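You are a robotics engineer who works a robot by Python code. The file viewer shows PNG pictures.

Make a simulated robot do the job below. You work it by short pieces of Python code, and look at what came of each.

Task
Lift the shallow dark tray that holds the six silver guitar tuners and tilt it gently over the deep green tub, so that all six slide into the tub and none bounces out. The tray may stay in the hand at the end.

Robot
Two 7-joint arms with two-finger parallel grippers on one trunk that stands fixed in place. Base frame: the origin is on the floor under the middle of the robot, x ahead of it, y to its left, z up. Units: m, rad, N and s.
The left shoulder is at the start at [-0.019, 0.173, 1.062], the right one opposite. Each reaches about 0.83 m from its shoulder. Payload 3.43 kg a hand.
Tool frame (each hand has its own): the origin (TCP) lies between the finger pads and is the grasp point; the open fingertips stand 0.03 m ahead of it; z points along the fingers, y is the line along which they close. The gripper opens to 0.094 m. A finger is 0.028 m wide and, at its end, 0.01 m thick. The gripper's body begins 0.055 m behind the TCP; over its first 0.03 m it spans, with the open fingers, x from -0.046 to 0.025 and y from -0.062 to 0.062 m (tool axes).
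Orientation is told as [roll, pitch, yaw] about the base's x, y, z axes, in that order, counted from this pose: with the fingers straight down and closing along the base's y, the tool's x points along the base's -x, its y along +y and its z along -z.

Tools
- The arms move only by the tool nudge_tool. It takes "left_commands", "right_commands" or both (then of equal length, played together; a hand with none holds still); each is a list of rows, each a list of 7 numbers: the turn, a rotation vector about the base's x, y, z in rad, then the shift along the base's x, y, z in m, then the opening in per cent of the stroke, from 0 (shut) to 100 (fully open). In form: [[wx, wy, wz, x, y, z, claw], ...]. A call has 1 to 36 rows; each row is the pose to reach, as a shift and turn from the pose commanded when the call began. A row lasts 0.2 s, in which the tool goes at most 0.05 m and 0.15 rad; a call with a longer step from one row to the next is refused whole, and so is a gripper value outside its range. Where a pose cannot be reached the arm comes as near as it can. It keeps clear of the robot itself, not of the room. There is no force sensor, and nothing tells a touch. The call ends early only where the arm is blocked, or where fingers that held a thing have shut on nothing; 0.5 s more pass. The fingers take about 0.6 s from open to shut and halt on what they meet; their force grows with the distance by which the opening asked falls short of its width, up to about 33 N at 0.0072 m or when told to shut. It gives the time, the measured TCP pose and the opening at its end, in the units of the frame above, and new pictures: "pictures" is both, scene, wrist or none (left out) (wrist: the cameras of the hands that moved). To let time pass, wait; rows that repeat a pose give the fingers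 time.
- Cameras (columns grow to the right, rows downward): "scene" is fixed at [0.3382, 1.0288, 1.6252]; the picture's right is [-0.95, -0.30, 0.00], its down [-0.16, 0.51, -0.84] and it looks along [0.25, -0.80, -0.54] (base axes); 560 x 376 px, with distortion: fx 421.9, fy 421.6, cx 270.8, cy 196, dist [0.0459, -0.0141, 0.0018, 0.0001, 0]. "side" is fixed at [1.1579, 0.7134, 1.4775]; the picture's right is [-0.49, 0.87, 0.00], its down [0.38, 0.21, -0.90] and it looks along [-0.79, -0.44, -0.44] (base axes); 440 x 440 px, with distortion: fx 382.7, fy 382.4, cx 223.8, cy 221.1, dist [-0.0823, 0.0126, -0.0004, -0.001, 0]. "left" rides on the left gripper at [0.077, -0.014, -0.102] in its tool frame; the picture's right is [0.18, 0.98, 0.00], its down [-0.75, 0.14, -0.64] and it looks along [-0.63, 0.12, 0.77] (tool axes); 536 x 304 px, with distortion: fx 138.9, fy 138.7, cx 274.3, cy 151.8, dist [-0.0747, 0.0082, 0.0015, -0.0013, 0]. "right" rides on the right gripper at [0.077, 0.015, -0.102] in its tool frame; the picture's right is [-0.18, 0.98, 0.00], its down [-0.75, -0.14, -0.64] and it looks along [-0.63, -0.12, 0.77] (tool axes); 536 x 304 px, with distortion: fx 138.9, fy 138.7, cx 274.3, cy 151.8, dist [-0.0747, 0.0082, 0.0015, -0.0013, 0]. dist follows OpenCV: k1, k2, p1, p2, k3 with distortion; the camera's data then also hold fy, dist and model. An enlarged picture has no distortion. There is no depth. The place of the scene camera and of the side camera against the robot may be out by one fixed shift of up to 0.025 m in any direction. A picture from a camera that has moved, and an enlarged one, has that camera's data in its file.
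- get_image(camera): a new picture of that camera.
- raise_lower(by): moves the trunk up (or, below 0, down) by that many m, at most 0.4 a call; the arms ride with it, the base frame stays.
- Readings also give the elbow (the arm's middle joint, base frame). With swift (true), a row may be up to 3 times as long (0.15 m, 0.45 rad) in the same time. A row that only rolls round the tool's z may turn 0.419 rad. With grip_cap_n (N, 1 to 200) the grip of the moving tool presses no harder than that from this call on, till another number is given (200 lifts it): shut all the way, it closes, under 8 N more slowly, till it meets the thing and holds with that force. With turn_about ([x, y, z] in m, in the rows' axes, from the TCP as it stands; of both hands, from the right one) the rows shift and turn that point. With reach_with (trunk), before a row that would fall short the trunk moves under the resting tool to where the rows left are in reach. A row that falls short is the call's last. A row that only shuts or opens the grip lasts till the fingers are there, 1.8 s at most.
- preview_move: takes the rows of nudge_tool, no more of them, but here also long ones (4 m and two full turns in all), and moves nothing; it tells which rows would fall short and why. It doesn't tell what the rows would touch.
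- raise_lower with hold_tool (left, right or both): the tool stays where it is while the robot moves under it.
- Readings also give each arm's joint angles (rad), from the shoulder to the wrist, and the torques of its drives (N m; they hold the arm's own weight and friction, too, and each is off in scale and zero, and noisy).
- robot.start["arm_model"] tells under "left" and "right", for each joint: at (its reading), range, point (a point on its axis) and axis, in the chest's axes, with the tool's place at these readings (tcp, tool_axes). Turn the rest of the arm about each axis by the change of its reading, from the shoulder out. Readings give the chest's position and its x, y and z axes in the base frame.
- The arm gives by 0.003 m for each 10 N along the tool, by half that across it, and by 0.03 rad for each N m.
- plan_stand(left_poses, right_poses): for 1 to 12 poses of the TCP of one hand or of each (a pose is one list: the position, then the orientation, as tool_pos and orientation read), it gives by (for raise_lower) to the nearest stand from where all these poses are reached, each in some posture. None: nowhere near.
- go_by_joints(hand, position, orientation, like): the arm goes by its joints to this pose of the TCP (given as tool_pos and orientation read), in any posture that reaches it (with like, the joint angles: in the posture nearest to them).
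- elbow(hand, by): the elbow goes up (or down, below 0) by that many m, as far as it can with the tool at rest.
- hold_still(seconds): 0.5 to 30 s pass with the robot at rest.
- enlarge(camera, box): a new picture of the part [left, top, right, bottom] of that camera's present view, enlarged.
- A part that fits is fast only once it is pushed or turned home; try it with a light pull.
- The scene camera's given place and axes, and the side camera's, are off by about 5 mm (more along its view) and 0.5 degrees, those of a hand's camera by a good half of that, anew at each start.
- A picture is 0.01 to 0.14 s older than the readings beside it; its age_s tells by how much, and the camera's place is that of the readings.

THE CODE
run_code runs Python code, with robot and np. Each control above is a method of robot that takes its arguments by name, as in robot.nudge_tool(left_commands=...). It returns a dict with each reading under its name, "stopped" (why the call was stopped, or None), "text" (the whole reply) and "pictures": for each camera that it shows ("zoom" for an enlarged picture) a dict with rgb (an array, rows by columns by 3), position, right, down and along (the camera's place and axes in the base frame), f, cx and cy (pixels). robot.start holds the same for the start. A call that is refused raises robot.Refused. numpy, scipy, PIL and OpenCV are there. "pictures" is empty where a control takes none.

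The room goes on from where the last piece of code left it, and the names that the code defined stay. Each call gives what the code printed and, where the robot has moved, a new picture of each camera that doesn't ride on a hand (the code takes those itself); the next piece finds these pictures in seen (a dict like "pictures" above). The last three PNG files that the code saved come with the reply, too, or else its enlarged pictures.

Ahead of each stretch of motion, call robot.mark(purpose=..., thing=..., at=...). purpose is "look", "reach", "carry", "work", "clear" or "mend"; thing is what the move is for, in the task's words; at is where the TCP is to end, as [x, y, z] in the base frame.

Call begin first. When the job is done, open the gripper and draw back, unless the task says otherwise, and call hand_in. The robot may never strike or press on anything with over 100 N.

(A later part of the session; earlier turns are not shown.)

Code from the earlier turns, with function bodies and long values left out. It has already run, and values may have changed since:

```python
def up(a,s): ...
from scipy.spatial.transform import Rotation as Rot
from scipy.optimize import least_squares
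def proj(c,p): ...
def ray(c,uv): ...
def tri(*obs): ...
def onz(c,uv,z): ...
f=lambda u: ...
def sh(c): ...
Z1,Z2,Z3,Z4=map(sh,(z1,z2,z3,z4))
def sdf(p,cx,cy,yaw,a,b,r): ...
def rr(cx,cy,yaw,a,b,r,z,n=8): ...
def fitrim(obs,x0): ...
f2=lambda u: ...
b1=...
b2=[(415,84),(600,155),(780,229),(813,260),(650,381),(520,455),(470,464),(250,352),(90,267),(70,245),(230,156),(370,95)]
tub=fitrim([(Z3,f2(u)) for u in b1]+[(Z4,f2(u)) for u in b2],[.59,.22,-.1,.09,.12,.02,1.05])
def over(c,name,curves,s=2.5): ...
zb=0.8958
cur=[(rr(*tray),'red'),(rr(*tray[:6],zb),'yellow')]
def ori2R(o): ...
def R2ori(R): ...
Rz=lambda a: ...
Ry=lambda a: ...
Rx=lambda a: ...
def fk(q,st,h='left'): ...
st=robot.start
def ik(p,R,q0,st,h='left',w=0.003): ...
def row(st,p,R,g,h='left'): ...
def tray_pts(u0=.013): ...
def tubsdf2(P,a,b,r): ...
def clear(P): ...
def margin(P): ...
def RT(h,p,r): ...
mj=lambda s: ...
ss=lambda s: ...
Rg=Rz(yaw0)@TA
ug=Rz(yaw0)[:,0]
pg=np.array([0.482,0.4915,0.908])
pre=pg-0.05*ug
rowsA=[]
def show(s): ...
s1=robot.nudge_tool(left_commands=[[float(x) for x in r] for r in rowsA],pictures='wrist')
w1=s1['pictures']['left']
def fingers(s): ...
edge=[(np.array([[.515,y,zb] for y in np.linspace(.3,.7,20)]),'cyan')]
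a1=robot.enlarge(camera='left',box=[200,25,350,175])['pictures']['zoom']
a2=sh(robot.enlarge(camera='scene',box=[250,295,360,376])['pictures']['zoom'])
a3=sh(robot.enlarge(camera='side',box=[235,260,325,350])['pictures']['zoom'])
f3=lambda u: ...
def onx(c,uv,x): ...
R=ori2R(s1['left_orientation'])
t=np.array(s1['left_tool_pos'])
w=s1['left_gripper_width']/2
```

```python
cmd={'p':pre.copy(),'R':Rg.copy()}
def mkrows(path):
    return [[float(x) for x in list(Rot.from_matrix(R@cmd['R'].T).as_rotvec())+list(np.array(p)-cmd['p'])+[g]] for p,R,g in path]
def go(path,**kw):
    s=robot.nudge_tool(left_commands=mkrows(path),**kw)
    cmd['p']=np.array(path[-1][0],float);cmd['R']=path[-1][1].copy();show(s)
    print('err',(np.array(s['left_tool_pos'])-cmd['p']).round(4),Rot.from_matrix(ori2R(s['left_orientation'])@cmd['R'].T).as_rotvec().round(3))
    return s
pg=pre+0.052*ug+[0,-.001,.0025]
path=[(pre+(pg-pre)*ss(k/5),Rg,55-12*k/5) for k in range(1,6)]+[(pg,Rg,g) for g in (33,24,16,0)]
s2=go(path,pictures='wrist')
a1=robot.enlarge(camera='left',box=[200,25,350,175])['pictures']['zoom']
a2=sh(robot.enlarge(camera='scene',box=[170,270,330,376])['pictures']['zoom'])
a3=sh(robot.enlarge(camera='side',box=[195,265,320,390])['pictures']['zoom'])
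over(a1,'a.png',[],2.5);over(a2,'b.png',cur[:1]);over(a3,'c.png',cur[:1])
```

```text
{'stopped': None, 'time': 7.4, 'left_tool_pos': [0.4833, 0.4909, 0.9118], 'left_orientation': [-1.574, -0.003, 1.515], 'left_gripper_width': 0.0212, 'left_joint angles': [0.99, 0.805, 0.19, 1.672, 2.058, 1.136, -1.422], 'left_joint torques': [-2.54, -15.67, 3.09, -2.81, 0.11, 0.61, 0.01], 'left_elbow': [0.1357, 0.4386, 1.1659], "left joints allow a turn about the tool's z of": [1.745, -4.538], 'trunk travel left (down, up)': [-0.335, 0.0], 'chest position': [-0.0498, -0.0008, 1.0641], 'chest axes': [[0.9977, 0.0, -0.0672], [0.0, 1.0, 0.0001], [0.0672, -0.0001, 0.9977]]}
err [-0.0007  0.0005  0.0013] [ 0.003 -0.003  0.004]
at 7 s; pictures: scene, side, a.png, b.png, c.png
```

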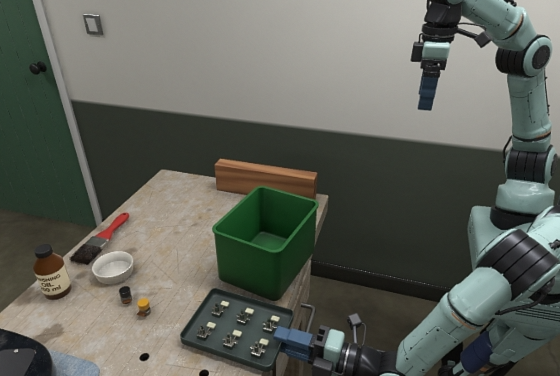

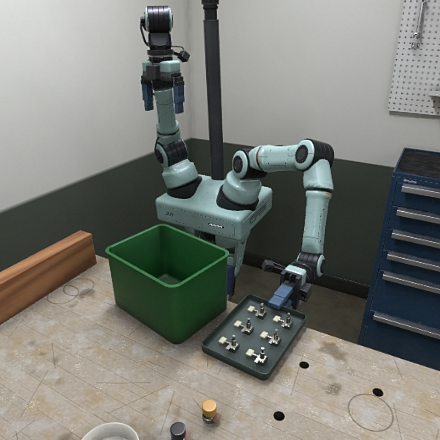

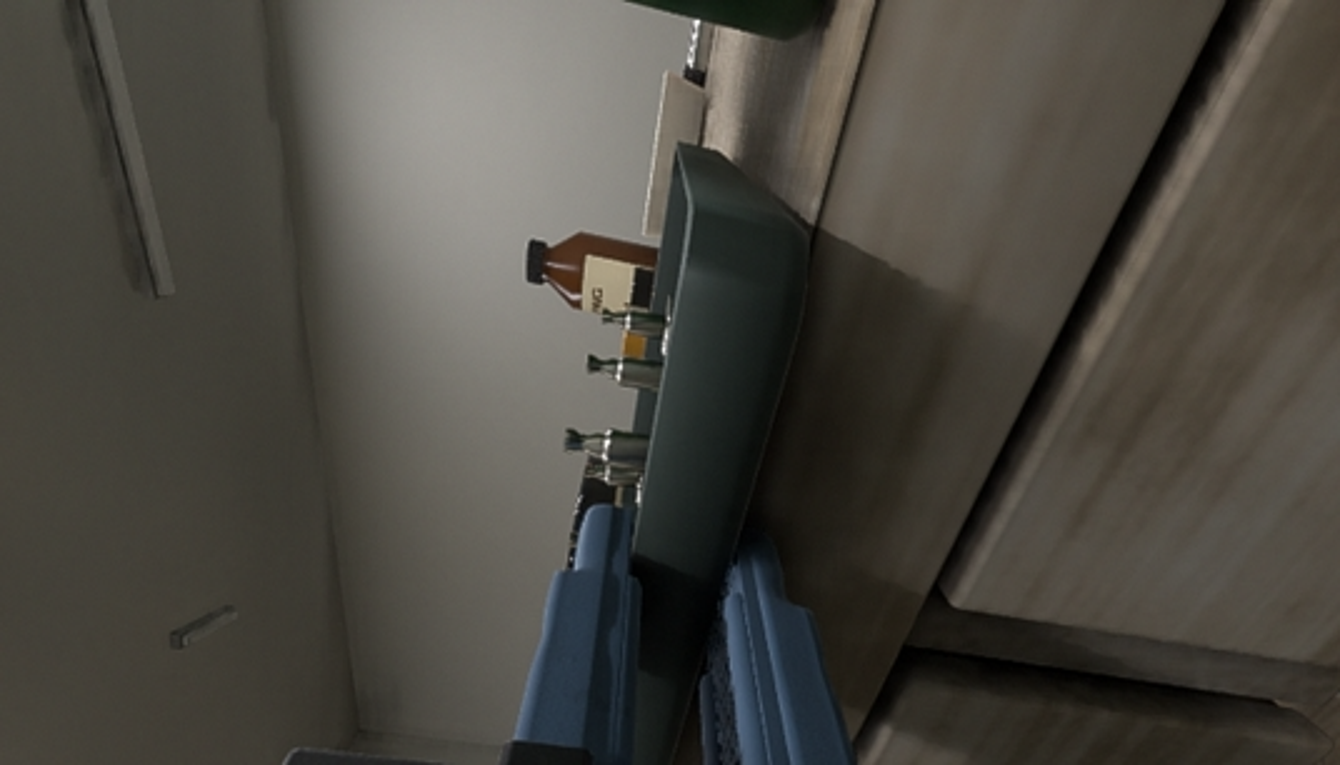

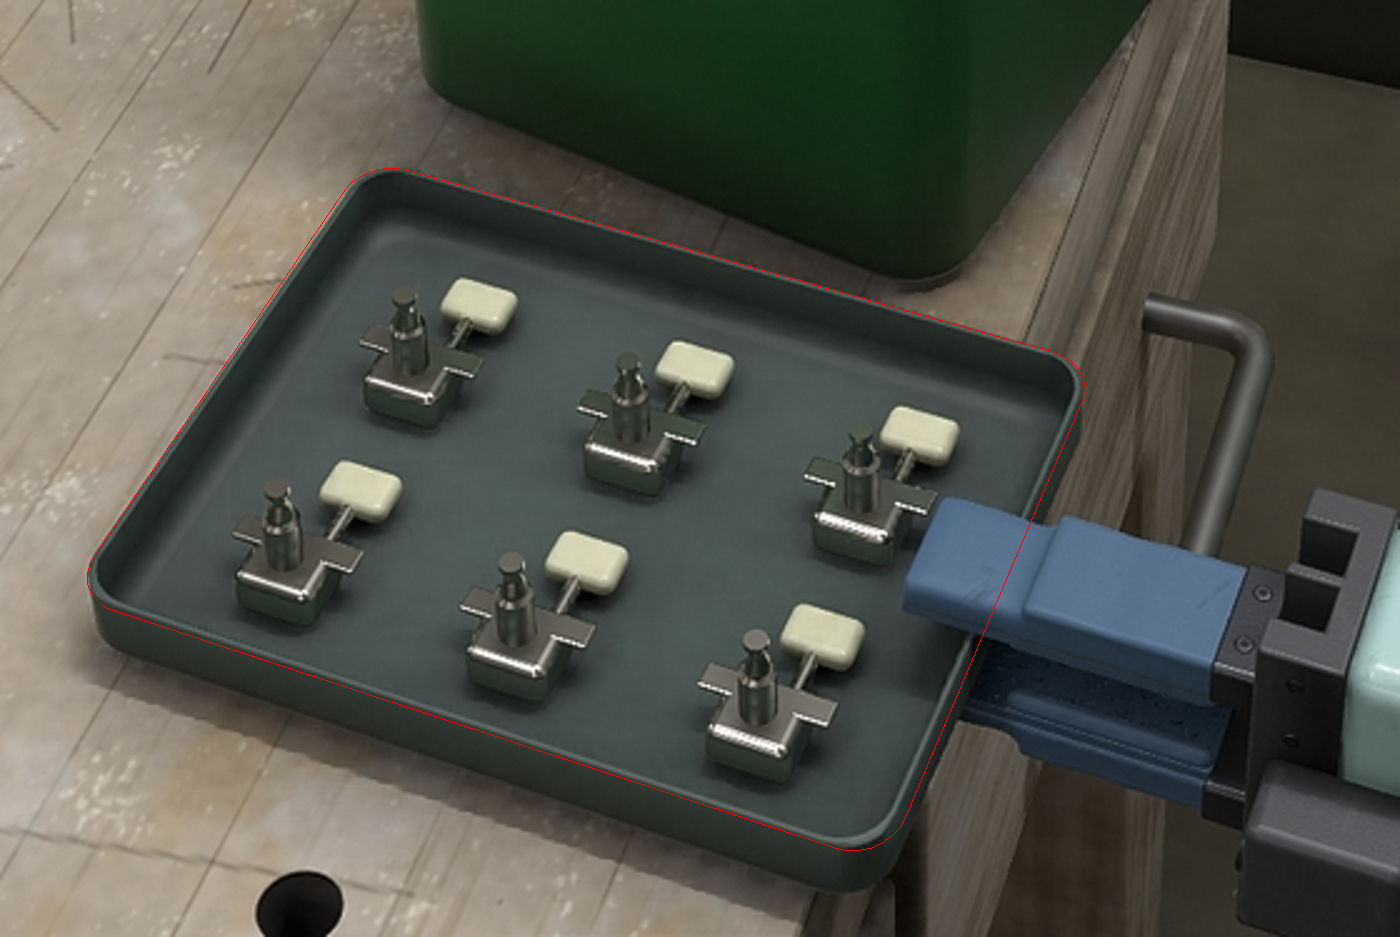

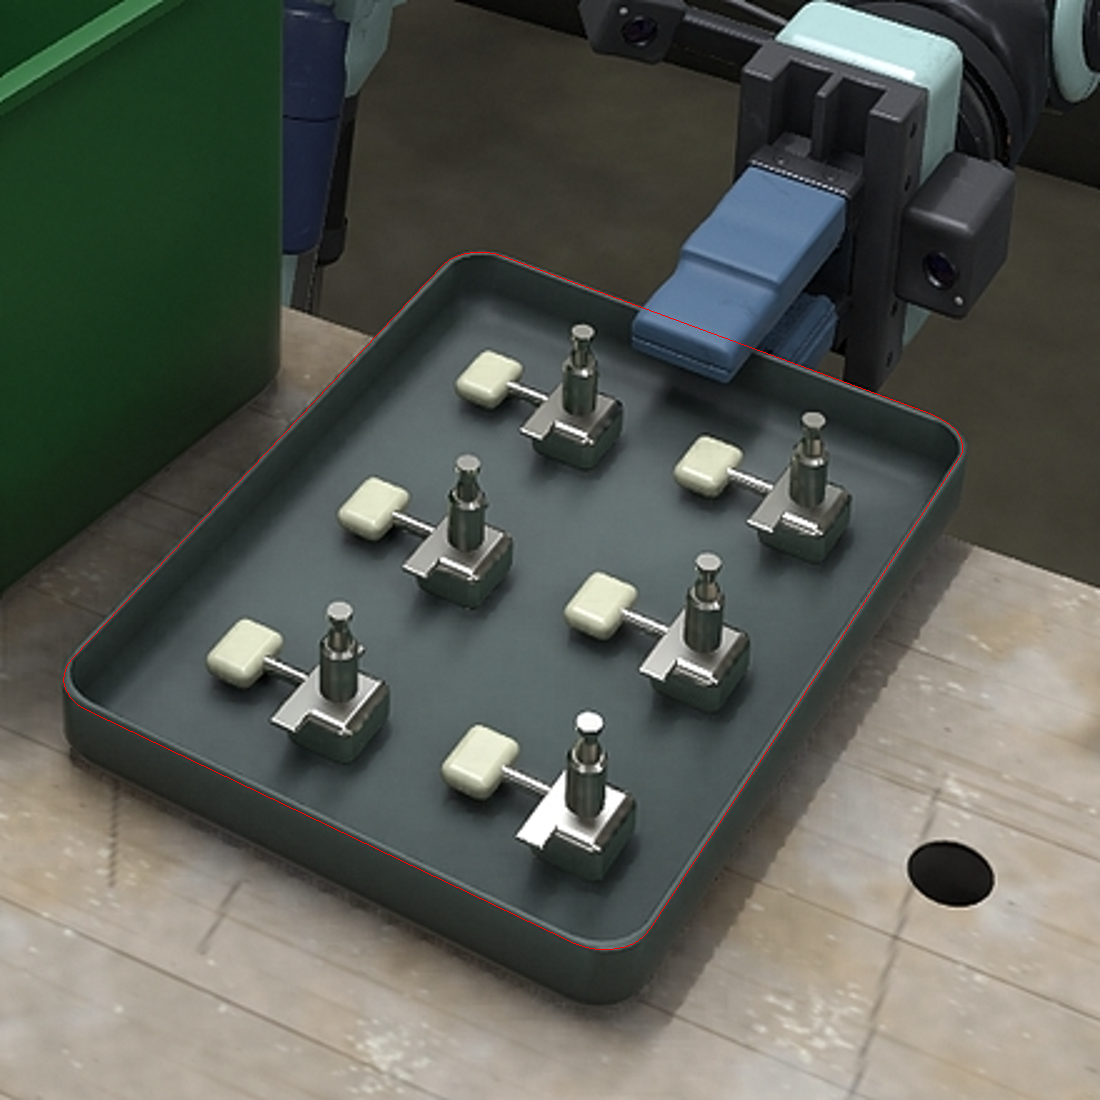

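```python
ref_w=a1
robot.mark(purpose='carry',thing='shallow dark tray',at=[0.455,0.41,1.09])
pl=pg+[-.004,.005,.04]
s3=go([(pg+(pl-pg)*ss(k/5),Rg,0) for k in range(1,6)])
a1=robot.enlarge(camera='left',box=[200,25,350,175])['pictures']['zoom']
a2=sh(robot.enlarge(camera='scene',box=[170,260,330,376])['pictures']['zoom'])
over(a1,'a.png',[],2.5);over(a2,'b.png',[(cur[0][0]+np.array(s3['left_tool_pos'])-s2['left_tool_pos'],'red')])
```

```text
{'stopped': None, 'time': 9.2, 'left_tool_pos': [0.4796, 0.4964, 0.9514], 'left_orientation': [-1.566, -0.002, 1.514], 'left_gripper_width': 0.024, 'left_joint angles': [0.993, 0.693, 0.194, 1.721, 2.047, 1.103, -1.358], 'left_joint torques': [-3.46, -17.95, 4.19, -4.18, 0.41, 1.5, 0.05], 'left_elbow': [0.1225, 0.4321, 1.1978], "left joints allow a turn about the tool's z of": [1.745, -4.538], 'trunk travel left (down, up)': [-0.335, 0.0], 'chest position': [-0.0495, -0.0006, 1.0641], 'chest axes': [[0.9977, 0.0, -0.0676], [0.0, 1.0, -0.0001], [0.0676, 0.0001, 0.9977]]}
err [-0.0004  0.001   0.0009] [0.002 0.005 0.003]
at 9 s; pictures: scene, side, a.png, b.png
```

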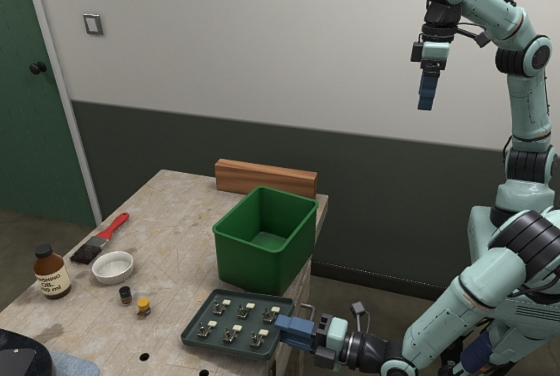

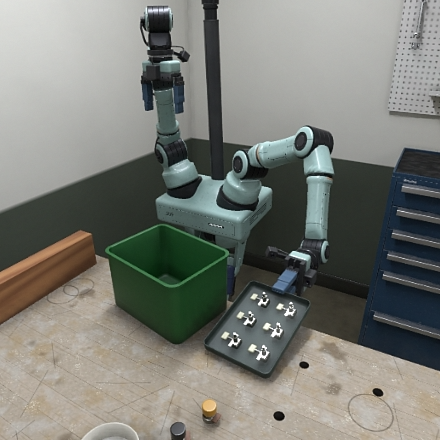

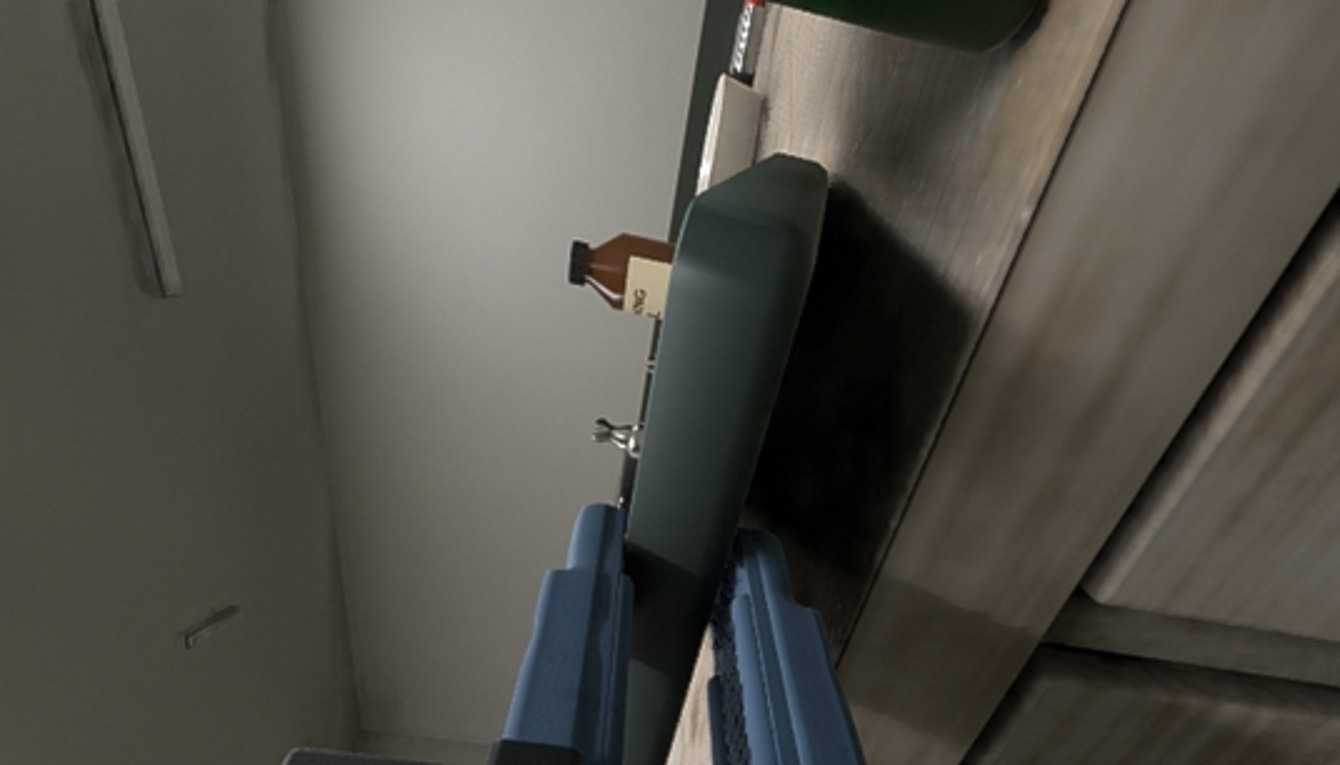

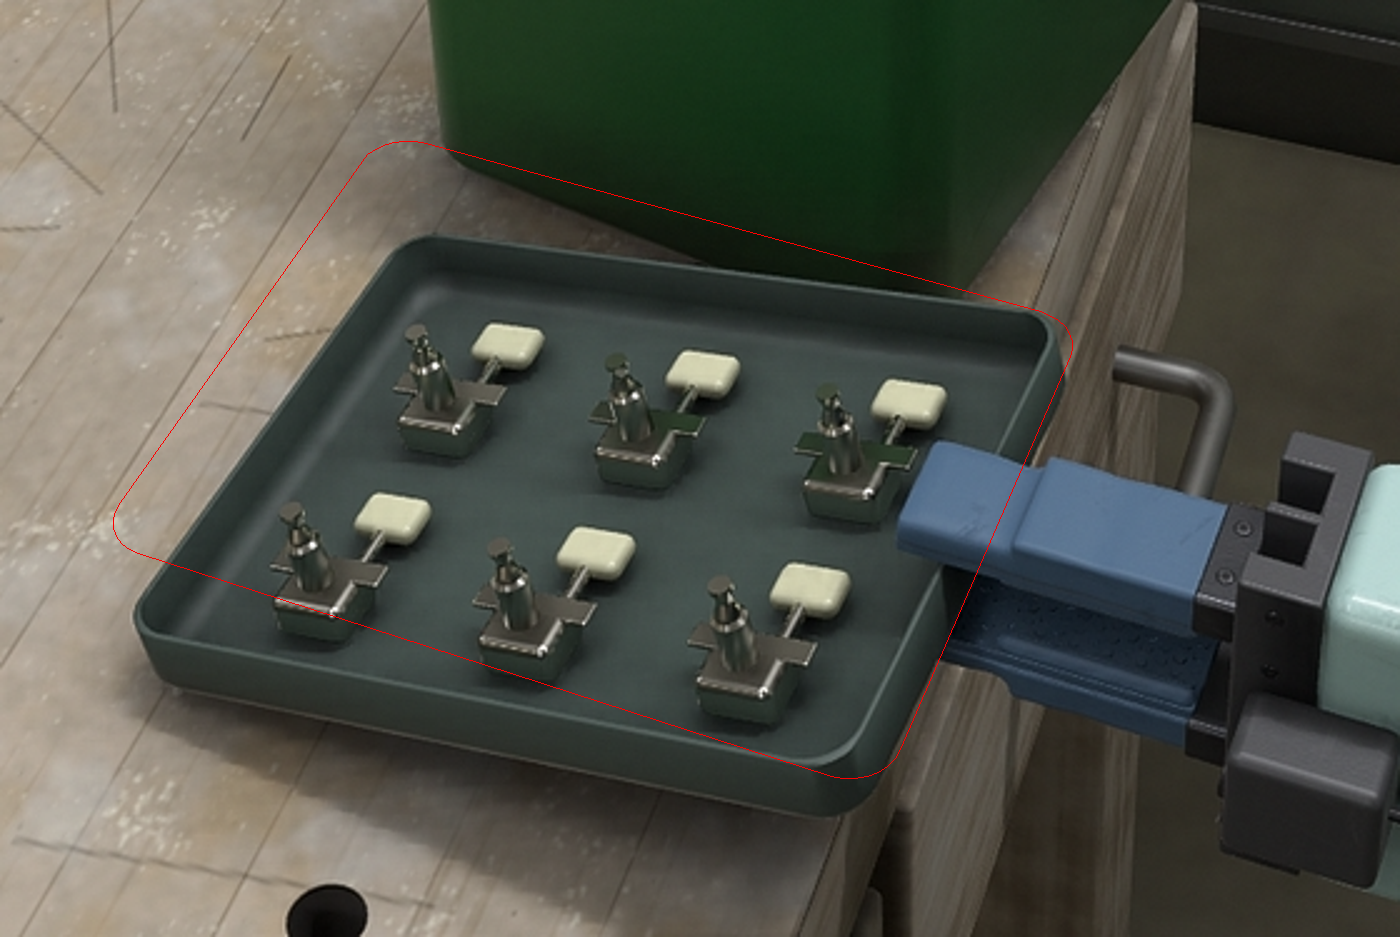

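```python
a3=sh(robot.enlarge(camera='side',box=[195,255,325,390])['pictures']['zoom'])
over(a3,'c.png',[])
def jac(s):
    q=np.array(s['left_joint angles']);p,R,_=fk(q,s);J=np.zeros((6,7))
    for i in range(7):
        d=q.copy();d[i]+=1e-5;p2,R2,_=fk(d,s)
        J[:3,i]=(p2-p)/1e-5;J[3:,i]=Rot.from_matrix(R2@np.linalg.inv(R)).as_rotvec()/1e-5
    return J
np.set_printoptions(suppress=True,linewidth=160)
J=jac(s3);print(J.round(3))
print(np.array(s3['left_joint torques'])-s2['left_joint torques'],np.array(s3['left_joint torques'])-s1['left_joint torques'])
r=robot.get_image(camera='left');print(r['text'])
```

```text
[[-0.339 -0.015  0.25  -0.124  0.011 -0.002 -0.   ]
 [ 0.475 -0.159 -0.299 -0.293  0.178 -0.043 -0.   ]
 [-0.151 -0.529  0.259 -0.256  0.039  0.2   -0.   ]
 [ 0.064 -0.848 -0.385 -0.762 -0.457 -0.058 -0.998]
 [ 0.343  0.513 -0.766  0.578 -0.162 -0.976  0.058]
 [ 0.937 -0.13  -0.514 -0.291  0.875 -0.211  0.005]]
[-0.92 -2.28  1.1  -1.37  0.3   0.89  0.04] [-0.83 -2.22  0.7  -0.85  0.23  0.47 -0.03]
taken
at 9 s; pictures: c.png
```

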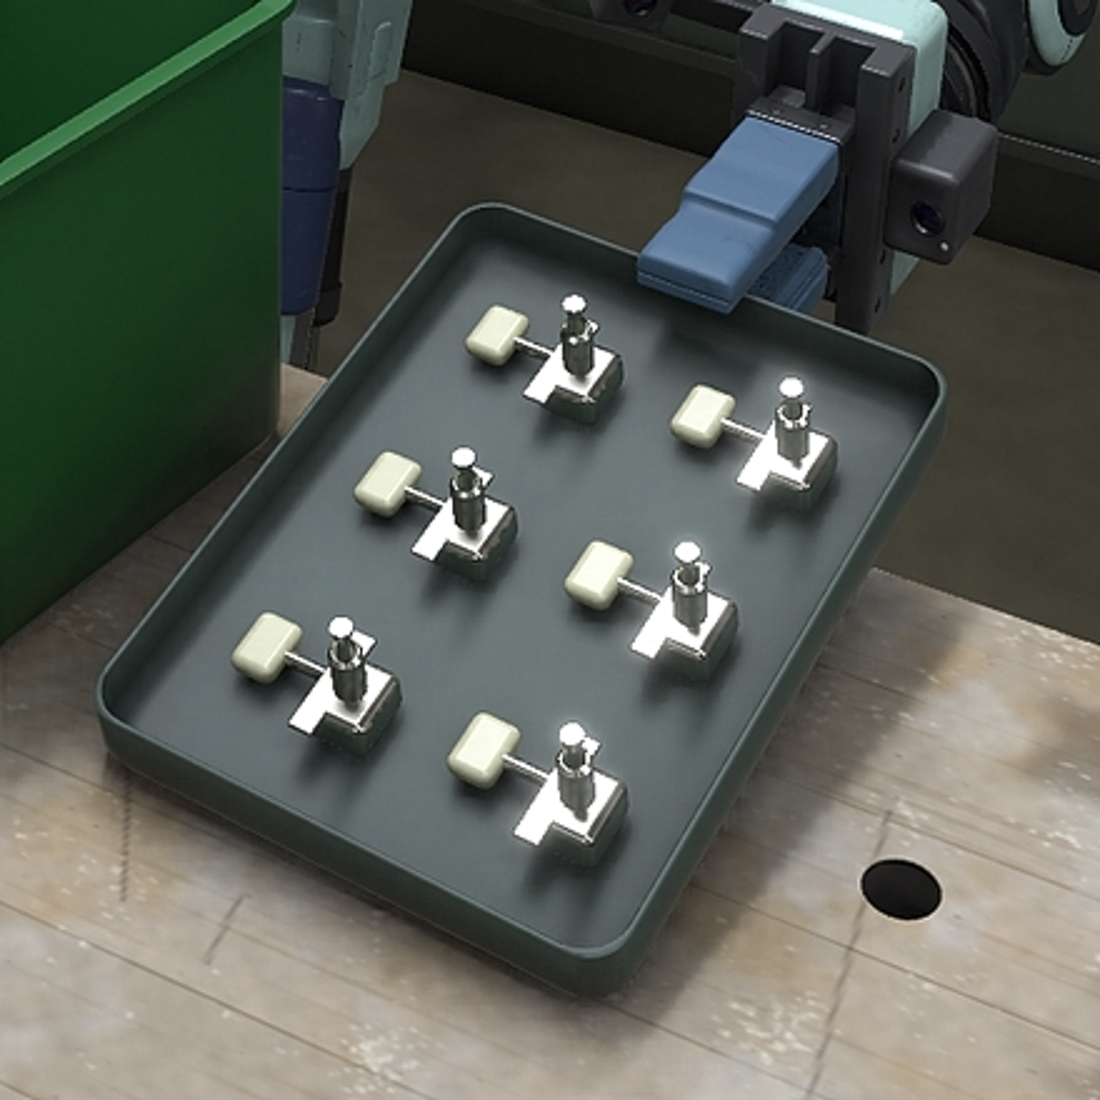

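```python
P0=np.array([tri((Z1,f(a)),(Z2,f(b)))[0] for a,b in zip([(404,295),(628,361),(861,430),(276,488),(511,560),(756,639)],[(368,545),(491,403),(602,274),(609,655),(724,498),(826,360)])])
P1=np.array([tri((a2,f(a)),(a3,f(b)))[0] for a,b in zip([(416,332),(616,361),(827,391),(292,510),(499,546),(719,584)],[(341,626),(463,456),(574,303),(573,732),(687,550),(791,385)])])
rot,e=Rot.align_vectors(P1-P1.mean(0),P0-P0.mean(0));print(np.degrees(rot.as_rotvec()),e)
T=lambda p:rot.apply(np.array(p)-P0.mean(0))+P1.mean(0)
dt=np.array(s3['left_tool_pos'])-s2['left_tool_pos']
for n,p in (('far bottom',[.690,.479,zb]),('tip bottom',[.511,.49,zb]),('rim',[.494,.49,zb+.022])):
    print(n,(T(p)-p).round(4),(T(p)-p-dt).round(4))
b1_=robot.enlarge(camera='left',box=[245,105,305,165])['pictures']['zoom']
b2_=robot.enlarge(camera='scene',box=[250,305,330,360])['pictures']['zoom']
b3_=robot.enlarge(camera='right',box=[355,85,445,145])['pictures']['zoom']
g=lambda a:(255*(a/255.)**.6).astype(np.uint8)
up(g(b1_['rgb']),2.5).save('a.png');up(g(b2_['rgb']),2.5).save('b.png');up(g(b3_['rgb']),2.5).save('c.png')
```

```text
[ 1.03826134 12.1791415  -1.27550707] 0.0011523995225084388
far bottom [-0.0079  0.0024  0.0009] [-0.0042 -0.0031 -0.0387]
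tip bottom [-0.0035  0.006   0.0389] [ 0.0002  0.0005 -0.0007]
rim [0.0015 0.0059 0.042 ] [0.0052 0.0004 0.0024]
at 9 s; pictures: a.png, b.png, c.png
```

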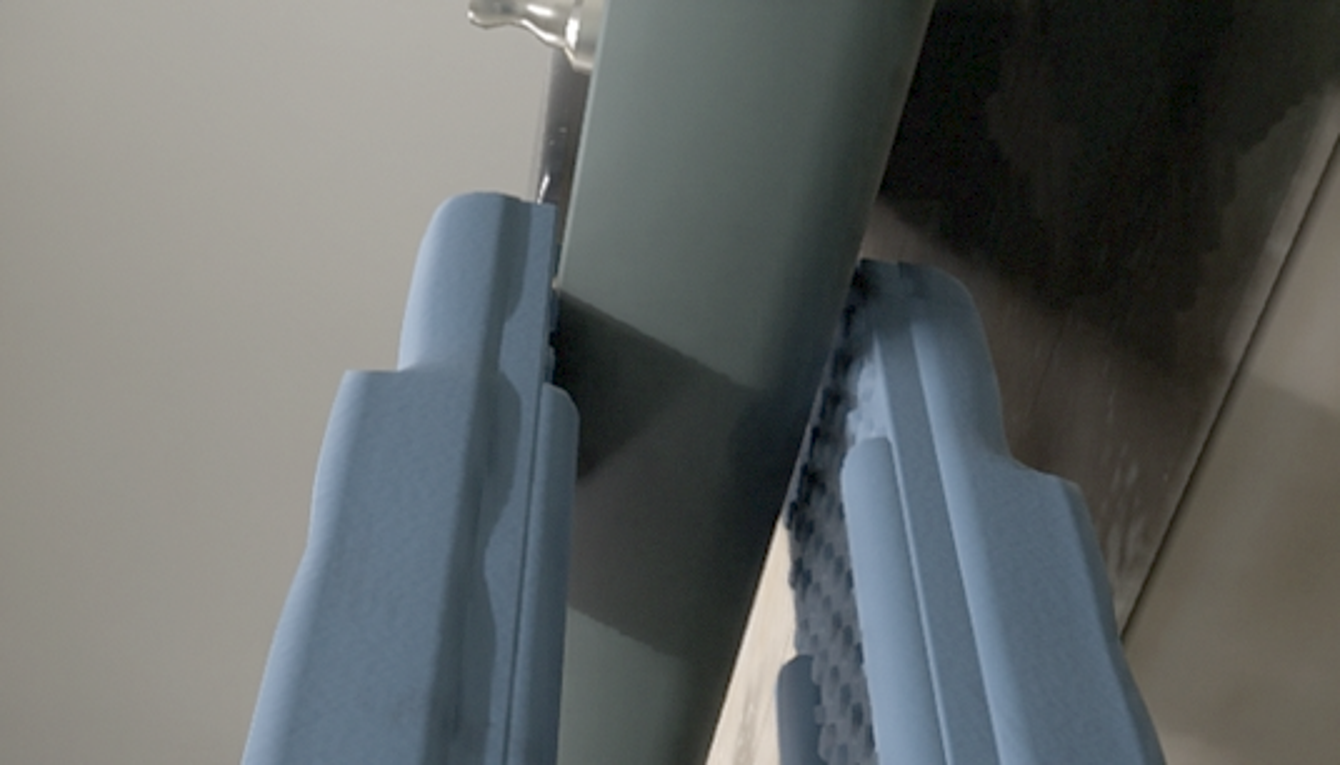

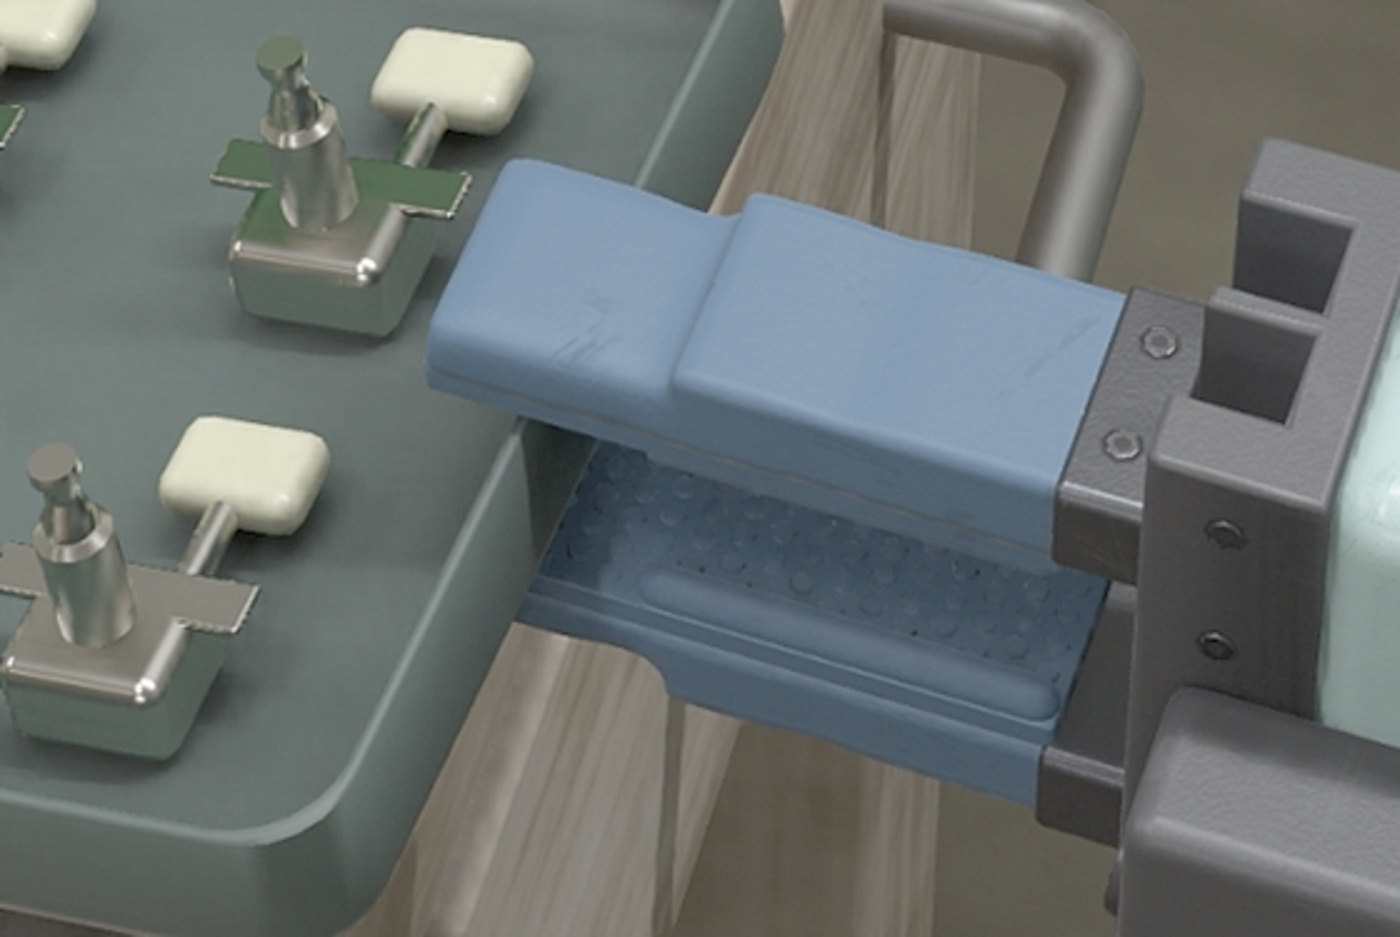

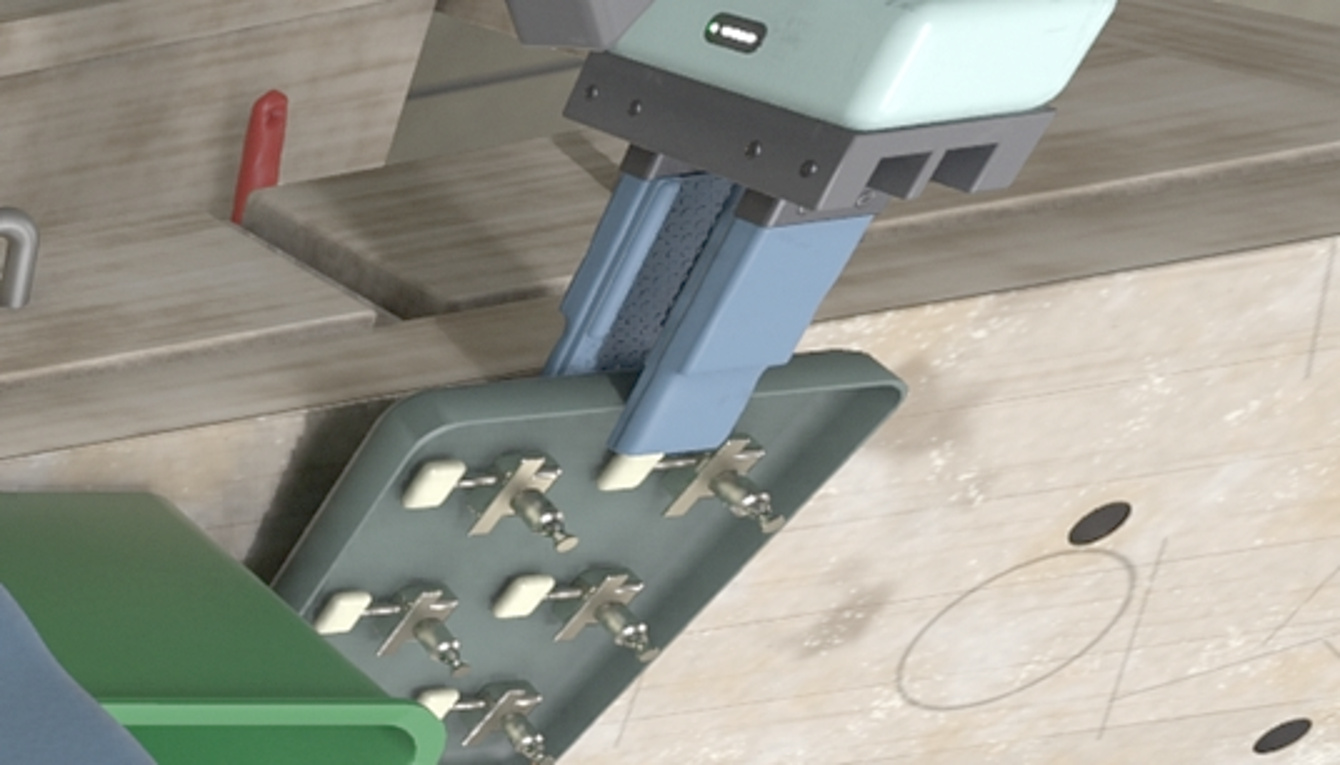

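```python
import time
for z in (1.05,1.12):
    for x in (.52,.56,.60,.64,.68,.74):
        r=robot.plan_stand(left_poses=[[x,.27,z,0,0,1.0]])
        print(x,z,r['text'])
```

```text
0.52 1.05 by: 0.0
0.56 1.05 by: None
0.6 1.05 by: None
0.64 1.05 by: None
0.68 1.05 by: None
0.74 1.05 by: None
0.52 1.12 by: None
0.56 1.12 by: None
0.6 1.12 by: None
0.64 1.12 by: None
0.68 1.12 by: None
0.74 1.12 by: None
at 9 s; pictures: scene, side
```

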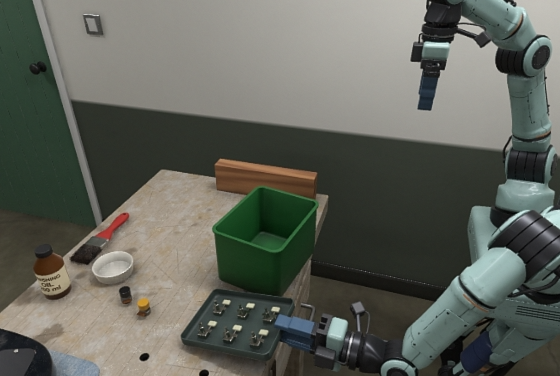

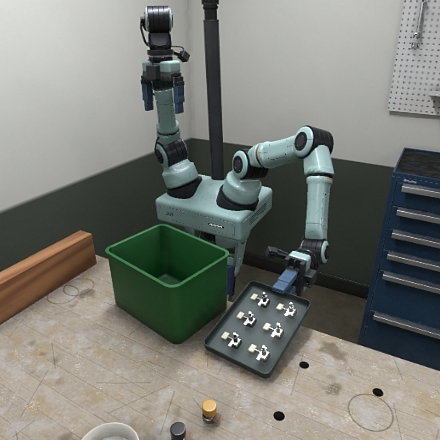

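```python
def greg(s,h='left'):
    q=np.array(s[h+'_joint angles'])
    def U(q):
        p,R,pts=fk(q,s,h)
        return np.array([pts[3][2]-pts[1][2],pts[5][2]-pts[3][2],R[2,2],R[2,0]])*9.81
    u0=U(q);return np.array([(U(q+1e-5*np.eye(7)[i])-u0)/1e-5 for i in range(7)])
A=np.r_[greg(st),greg(st,'right'),greg(s1)];b=np.r_[st['left_joint torques'],st['right_joint torques'],s1['left_joint torques']]
th=np.linalg.lstsq(A,b,rcond=None)[0];print(th);print((b-A@th).reshape(-1,7).round(2))
for s in (s1,s2,s3):
    r=np.array(s['left_joint torques'])-greg(s)@th;J=jac(s)
    print(r.round(2),np.linalg.lstsq(J[[2,4]].T,r,rcond=None)[0].round(2),np.linalg.lstsq(J[[0,1,2,4]].T,r,rcond=None)[0].round(2))
```

```text
[4.38194408 2.13335227 0.15688454 0.00001419]
[[ 0.2   0.35  0.29 -0.06  0.03 -0.   -0.  ]
 [-0.2   0.07 -0.23 -0.01 -0.01  0.02 -0.06]
 [-0.18  0.01  0.32 -0.38 -0.01 -0.5   0.08]]
[-0.18  0.01  0.32 -0.38 -0.01 -0.5   0.08] [0.53 0.18] [ 2.34  0.8  -0.11  0.35]
[ 0.49  0.8  -0.51  0.7  -0.1  -0.91  0.01] [-0.89  0.65] [-0.25 -0.2  -0.76  0.66]
[-0.54 -1.72  0.71 -0.3   0.12 -0.    0.05] [3.95 0.72] [-0.12 -0.6   4.24  0.85]
at 9 s; pictures: none, as the robot has not moved
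```

```python
pd=np.array([0.433,0.498,0.9108])
robot.mark(purpose='mend',thing='shallow dark tray',at=[float(x) for x in pd])
pa=cmd['p'].copy();path=[]
for k in range(1,11):
    p=pa.copy();p[2]+=(pd[2]-pa[2])*ss(k/5);p[:2]+=(pd[:2]-pa[:2])*ss((k-3)/7)
    path.append((p,Rg,0))
s4=go(path)
a1=robot.enlarge(camera='left',box=[200,25,350,175])['pictures']['zoom']
a2=sh(robot.enlarge(camera='scene',box=[195,270,355,376])['pictures']['zoom'])
a3=sh(robot.enlarge(camera='side',box=[205,255,325,375])['pictures']['zoom'])
over(a1,'a.png',[],2.5);over(a2,'b.png',edge);over(a3,'c.png',edge)
```

```text
{'stopped': None, 'time': 11.7, 'left_tool_pos': [0.4328, 0.498, 0.9109], 'left_orientation': [-1.572, -0.001, 1.514], 'left_gripper_width': 0.0211, 'left_joint angles': [1.068, 0.749, 0.154, 1.787, 2.0, 1.236, -1.428], 'left_joint torques': [-1.69, -16.71, 3.07, -2.85, 0.26, 1.2, -0.03], 'left_elbow': [0.1136, 0.4461, 1.1789], "left joints allow a turn about the tool's z of": [1.745, -4.538], 'trunk travel left (down, up)': [-0.335, 0.0], 'chest position': [-0.0496, -0.0006, 1.0641], 'chest axes': [[0.9977, 0.0, -0.0674], [0.0, 1.0, -0.0001], [0.0674, 0.0001, 0.9977]]}
err [-0.0002  0.      0.0001] [ 0.001 -0.001  0.003]
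at 12 s; pictures: scene, side, a.png, b.png, c.png
```

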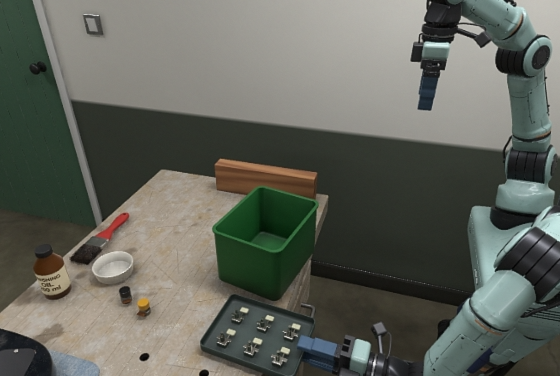

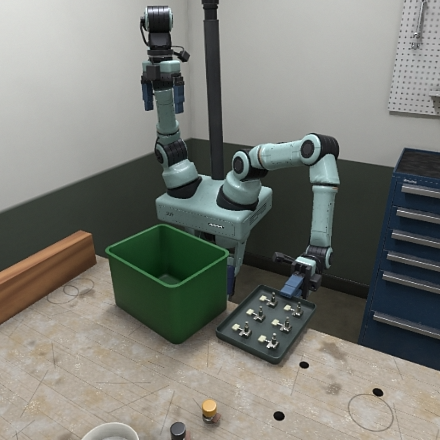

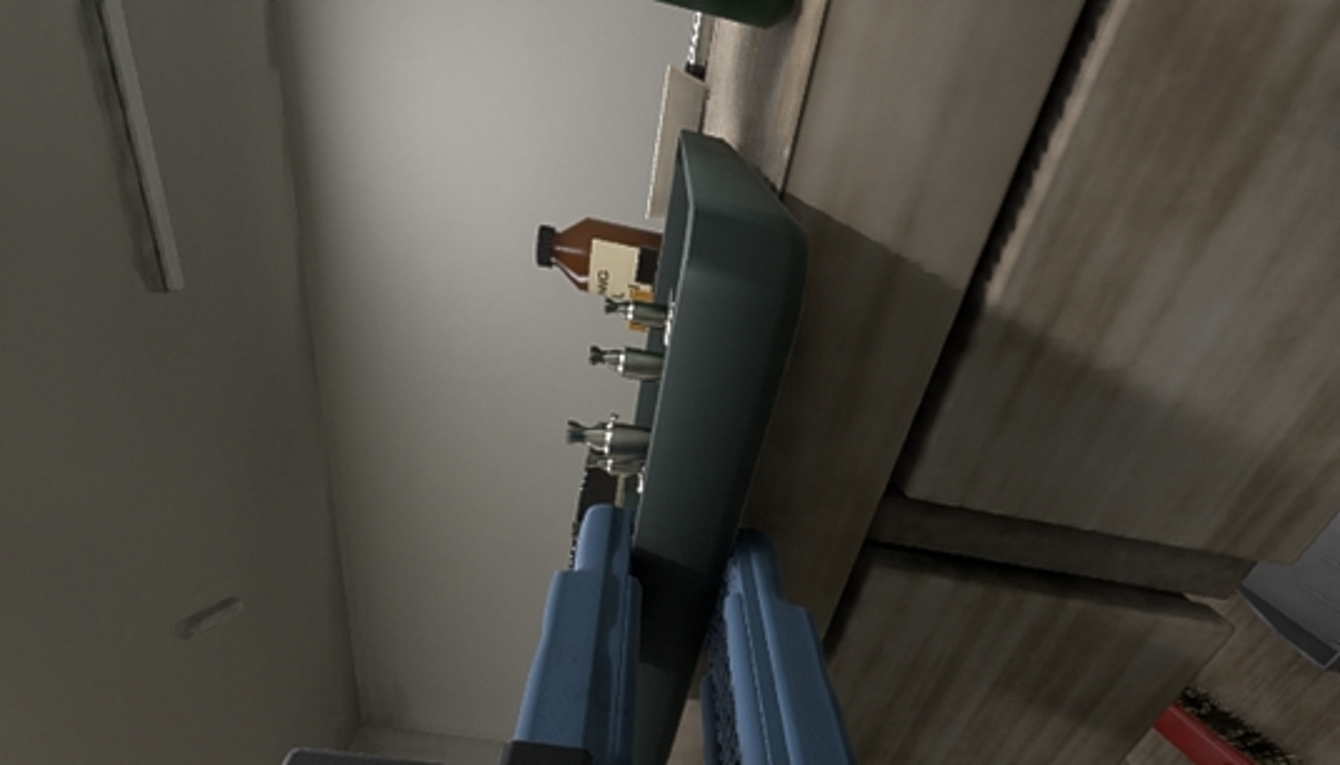

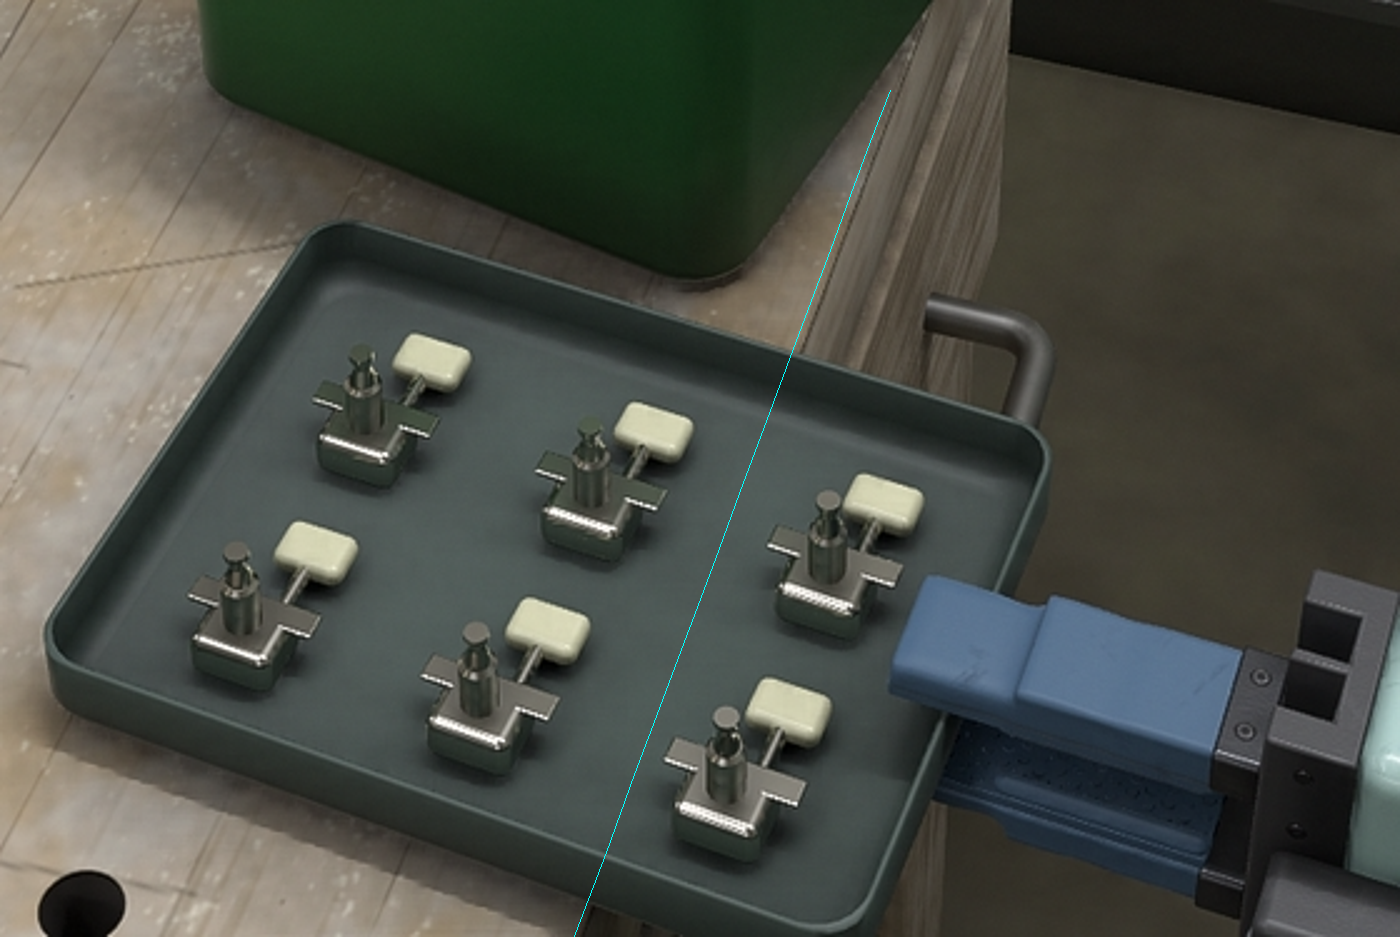

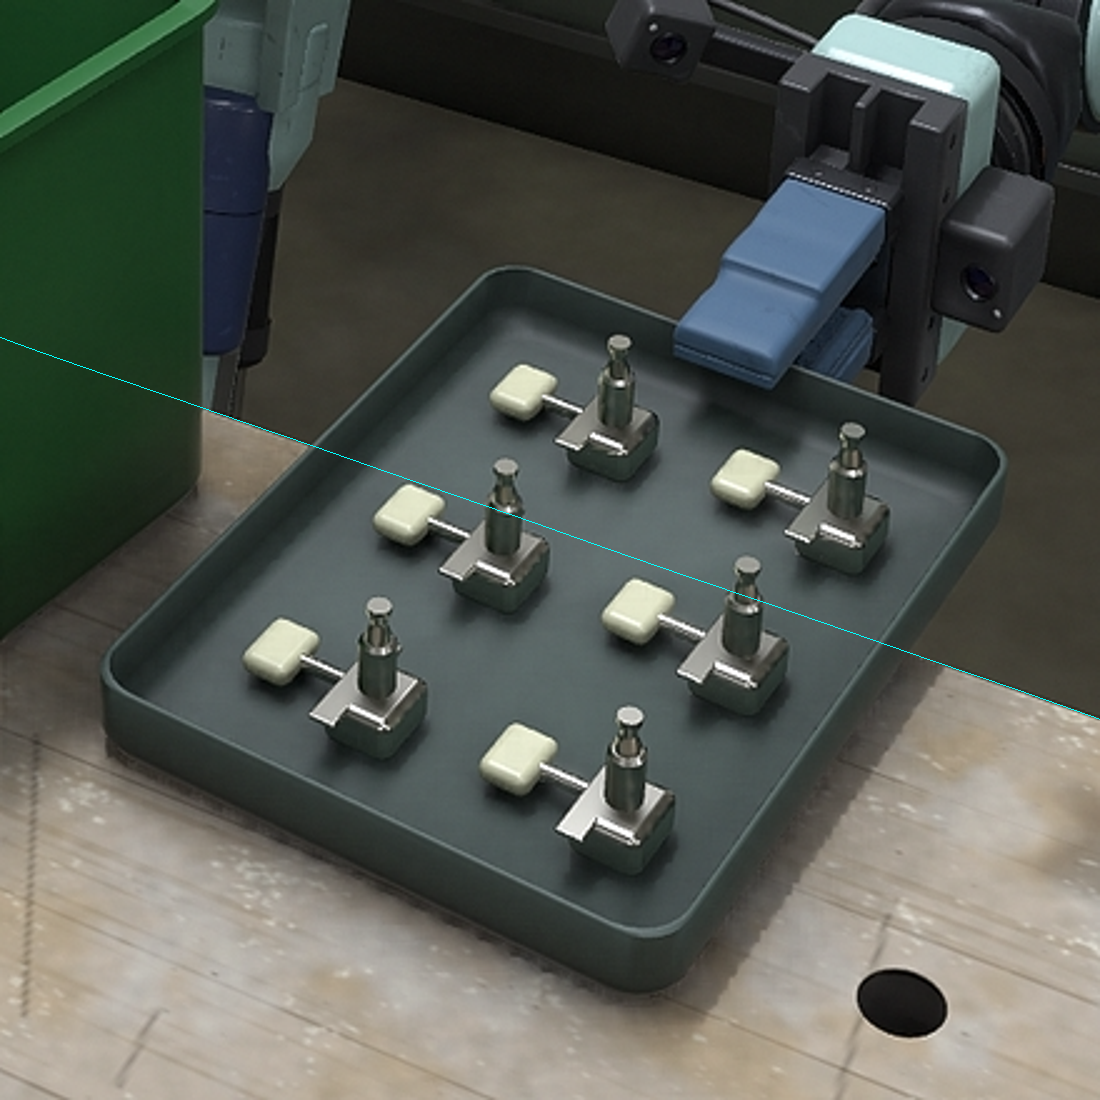

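```python
P2=np.array([tri((a2,f(a)),(a3,f(b)))[0] for a,b in zip([(361,353),(589,425),(827,498),(236,550),(476,630),(726,714)],[(379,605),(506,466),(620,341),(629,714),(748,564),(853,430)])])
corr=np.array([.002,0,.003])
print((P2+corr).round(4))
d=(P2[0]+P2[3]-P2[2]-P2[5]);yaw1=np.arctan2(d[1],d[0]);print('yaw',yaw1)
t1=[(345,221),(600,292),(900,385),(1010,418),(1051,460),(1010,562),(920,803),(870,920),(700,904),(400,797),(100,690),(44,645),(150,470),(300,247)]
t2=[(512,266),(650,308),(900,395),(980,424),(1006,460),(900,616),(750,828),(685,922),(640,939),(400,836),(140,723),(102,680),(300,459),(480,277)]
fitrim([(a2,f(u)) for u in t1]+[(a3,f(u)) for u in t2],[.545,.49,-.08,.1,.075,.012,.918])
for c,t in ((a2,t1),(a3,t2)):
    r=least_squares(lambda x:[sdf(onz(c,f(u),.918),*x) for u in t],[.545,.49,-.08,.1,.075,.012]);print(r.x.round(4),np.abs(r.fun).max())
for c,t in ((Z3,b1),(Z4,b2)):
    r=least_squares(lambda x:[sdf(onz(c,f2(u),1.046),*x) for u in t],tub[:6]);print(r.x.round(4),np.abs(r.fun).max())
tub0=tub.copy();tub=tub0+[.0015,0,0,0,0,0,.005]
```

```text
[[0.6069 0.467  0.9391]
 [0.5472 0.4723 0.9396]
 [0.4878 0.4774 0.9405]
 [0.6124 0.5311 0.9396]
 [0.5526 0.5363 0.9401]
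 [0.4932 0.5414 0.9406]]
yaw -0.08656761368140066
[ 0.5461  0.4914 -0.0745  0.102   0.0755  0.0149  0.9166] [-0.1  0.7 -0.2 -0.2 -1.  -2.4 -1.5 -0.8  1.2  0.8  0.5 -0.3 -2.  -3.   0.4  0.5  2.1  2.4  0.5 -0.8 -1.5 -0.9  0.7  1.   3.3  1.  -0.1 -0.2]
[ 0.5455  0.4929 -0.0787  0.0997  0.0759  0.0125] 0.0006838217133944714
[ 0.5477  0.4918 -0.0729  0.1036  0.0746  0.0149] 0.0012867713313995943
[ 0.5975  0.2677 -0.184   0.0894  0.115   0.0253] 0.0020954045101371985
[ 0.5988  0.2664 -0.1877  0.0896  0.1164  0.0241] 0.00154787132844416
at 12 s; pictures: none, as the robot has not moved
```

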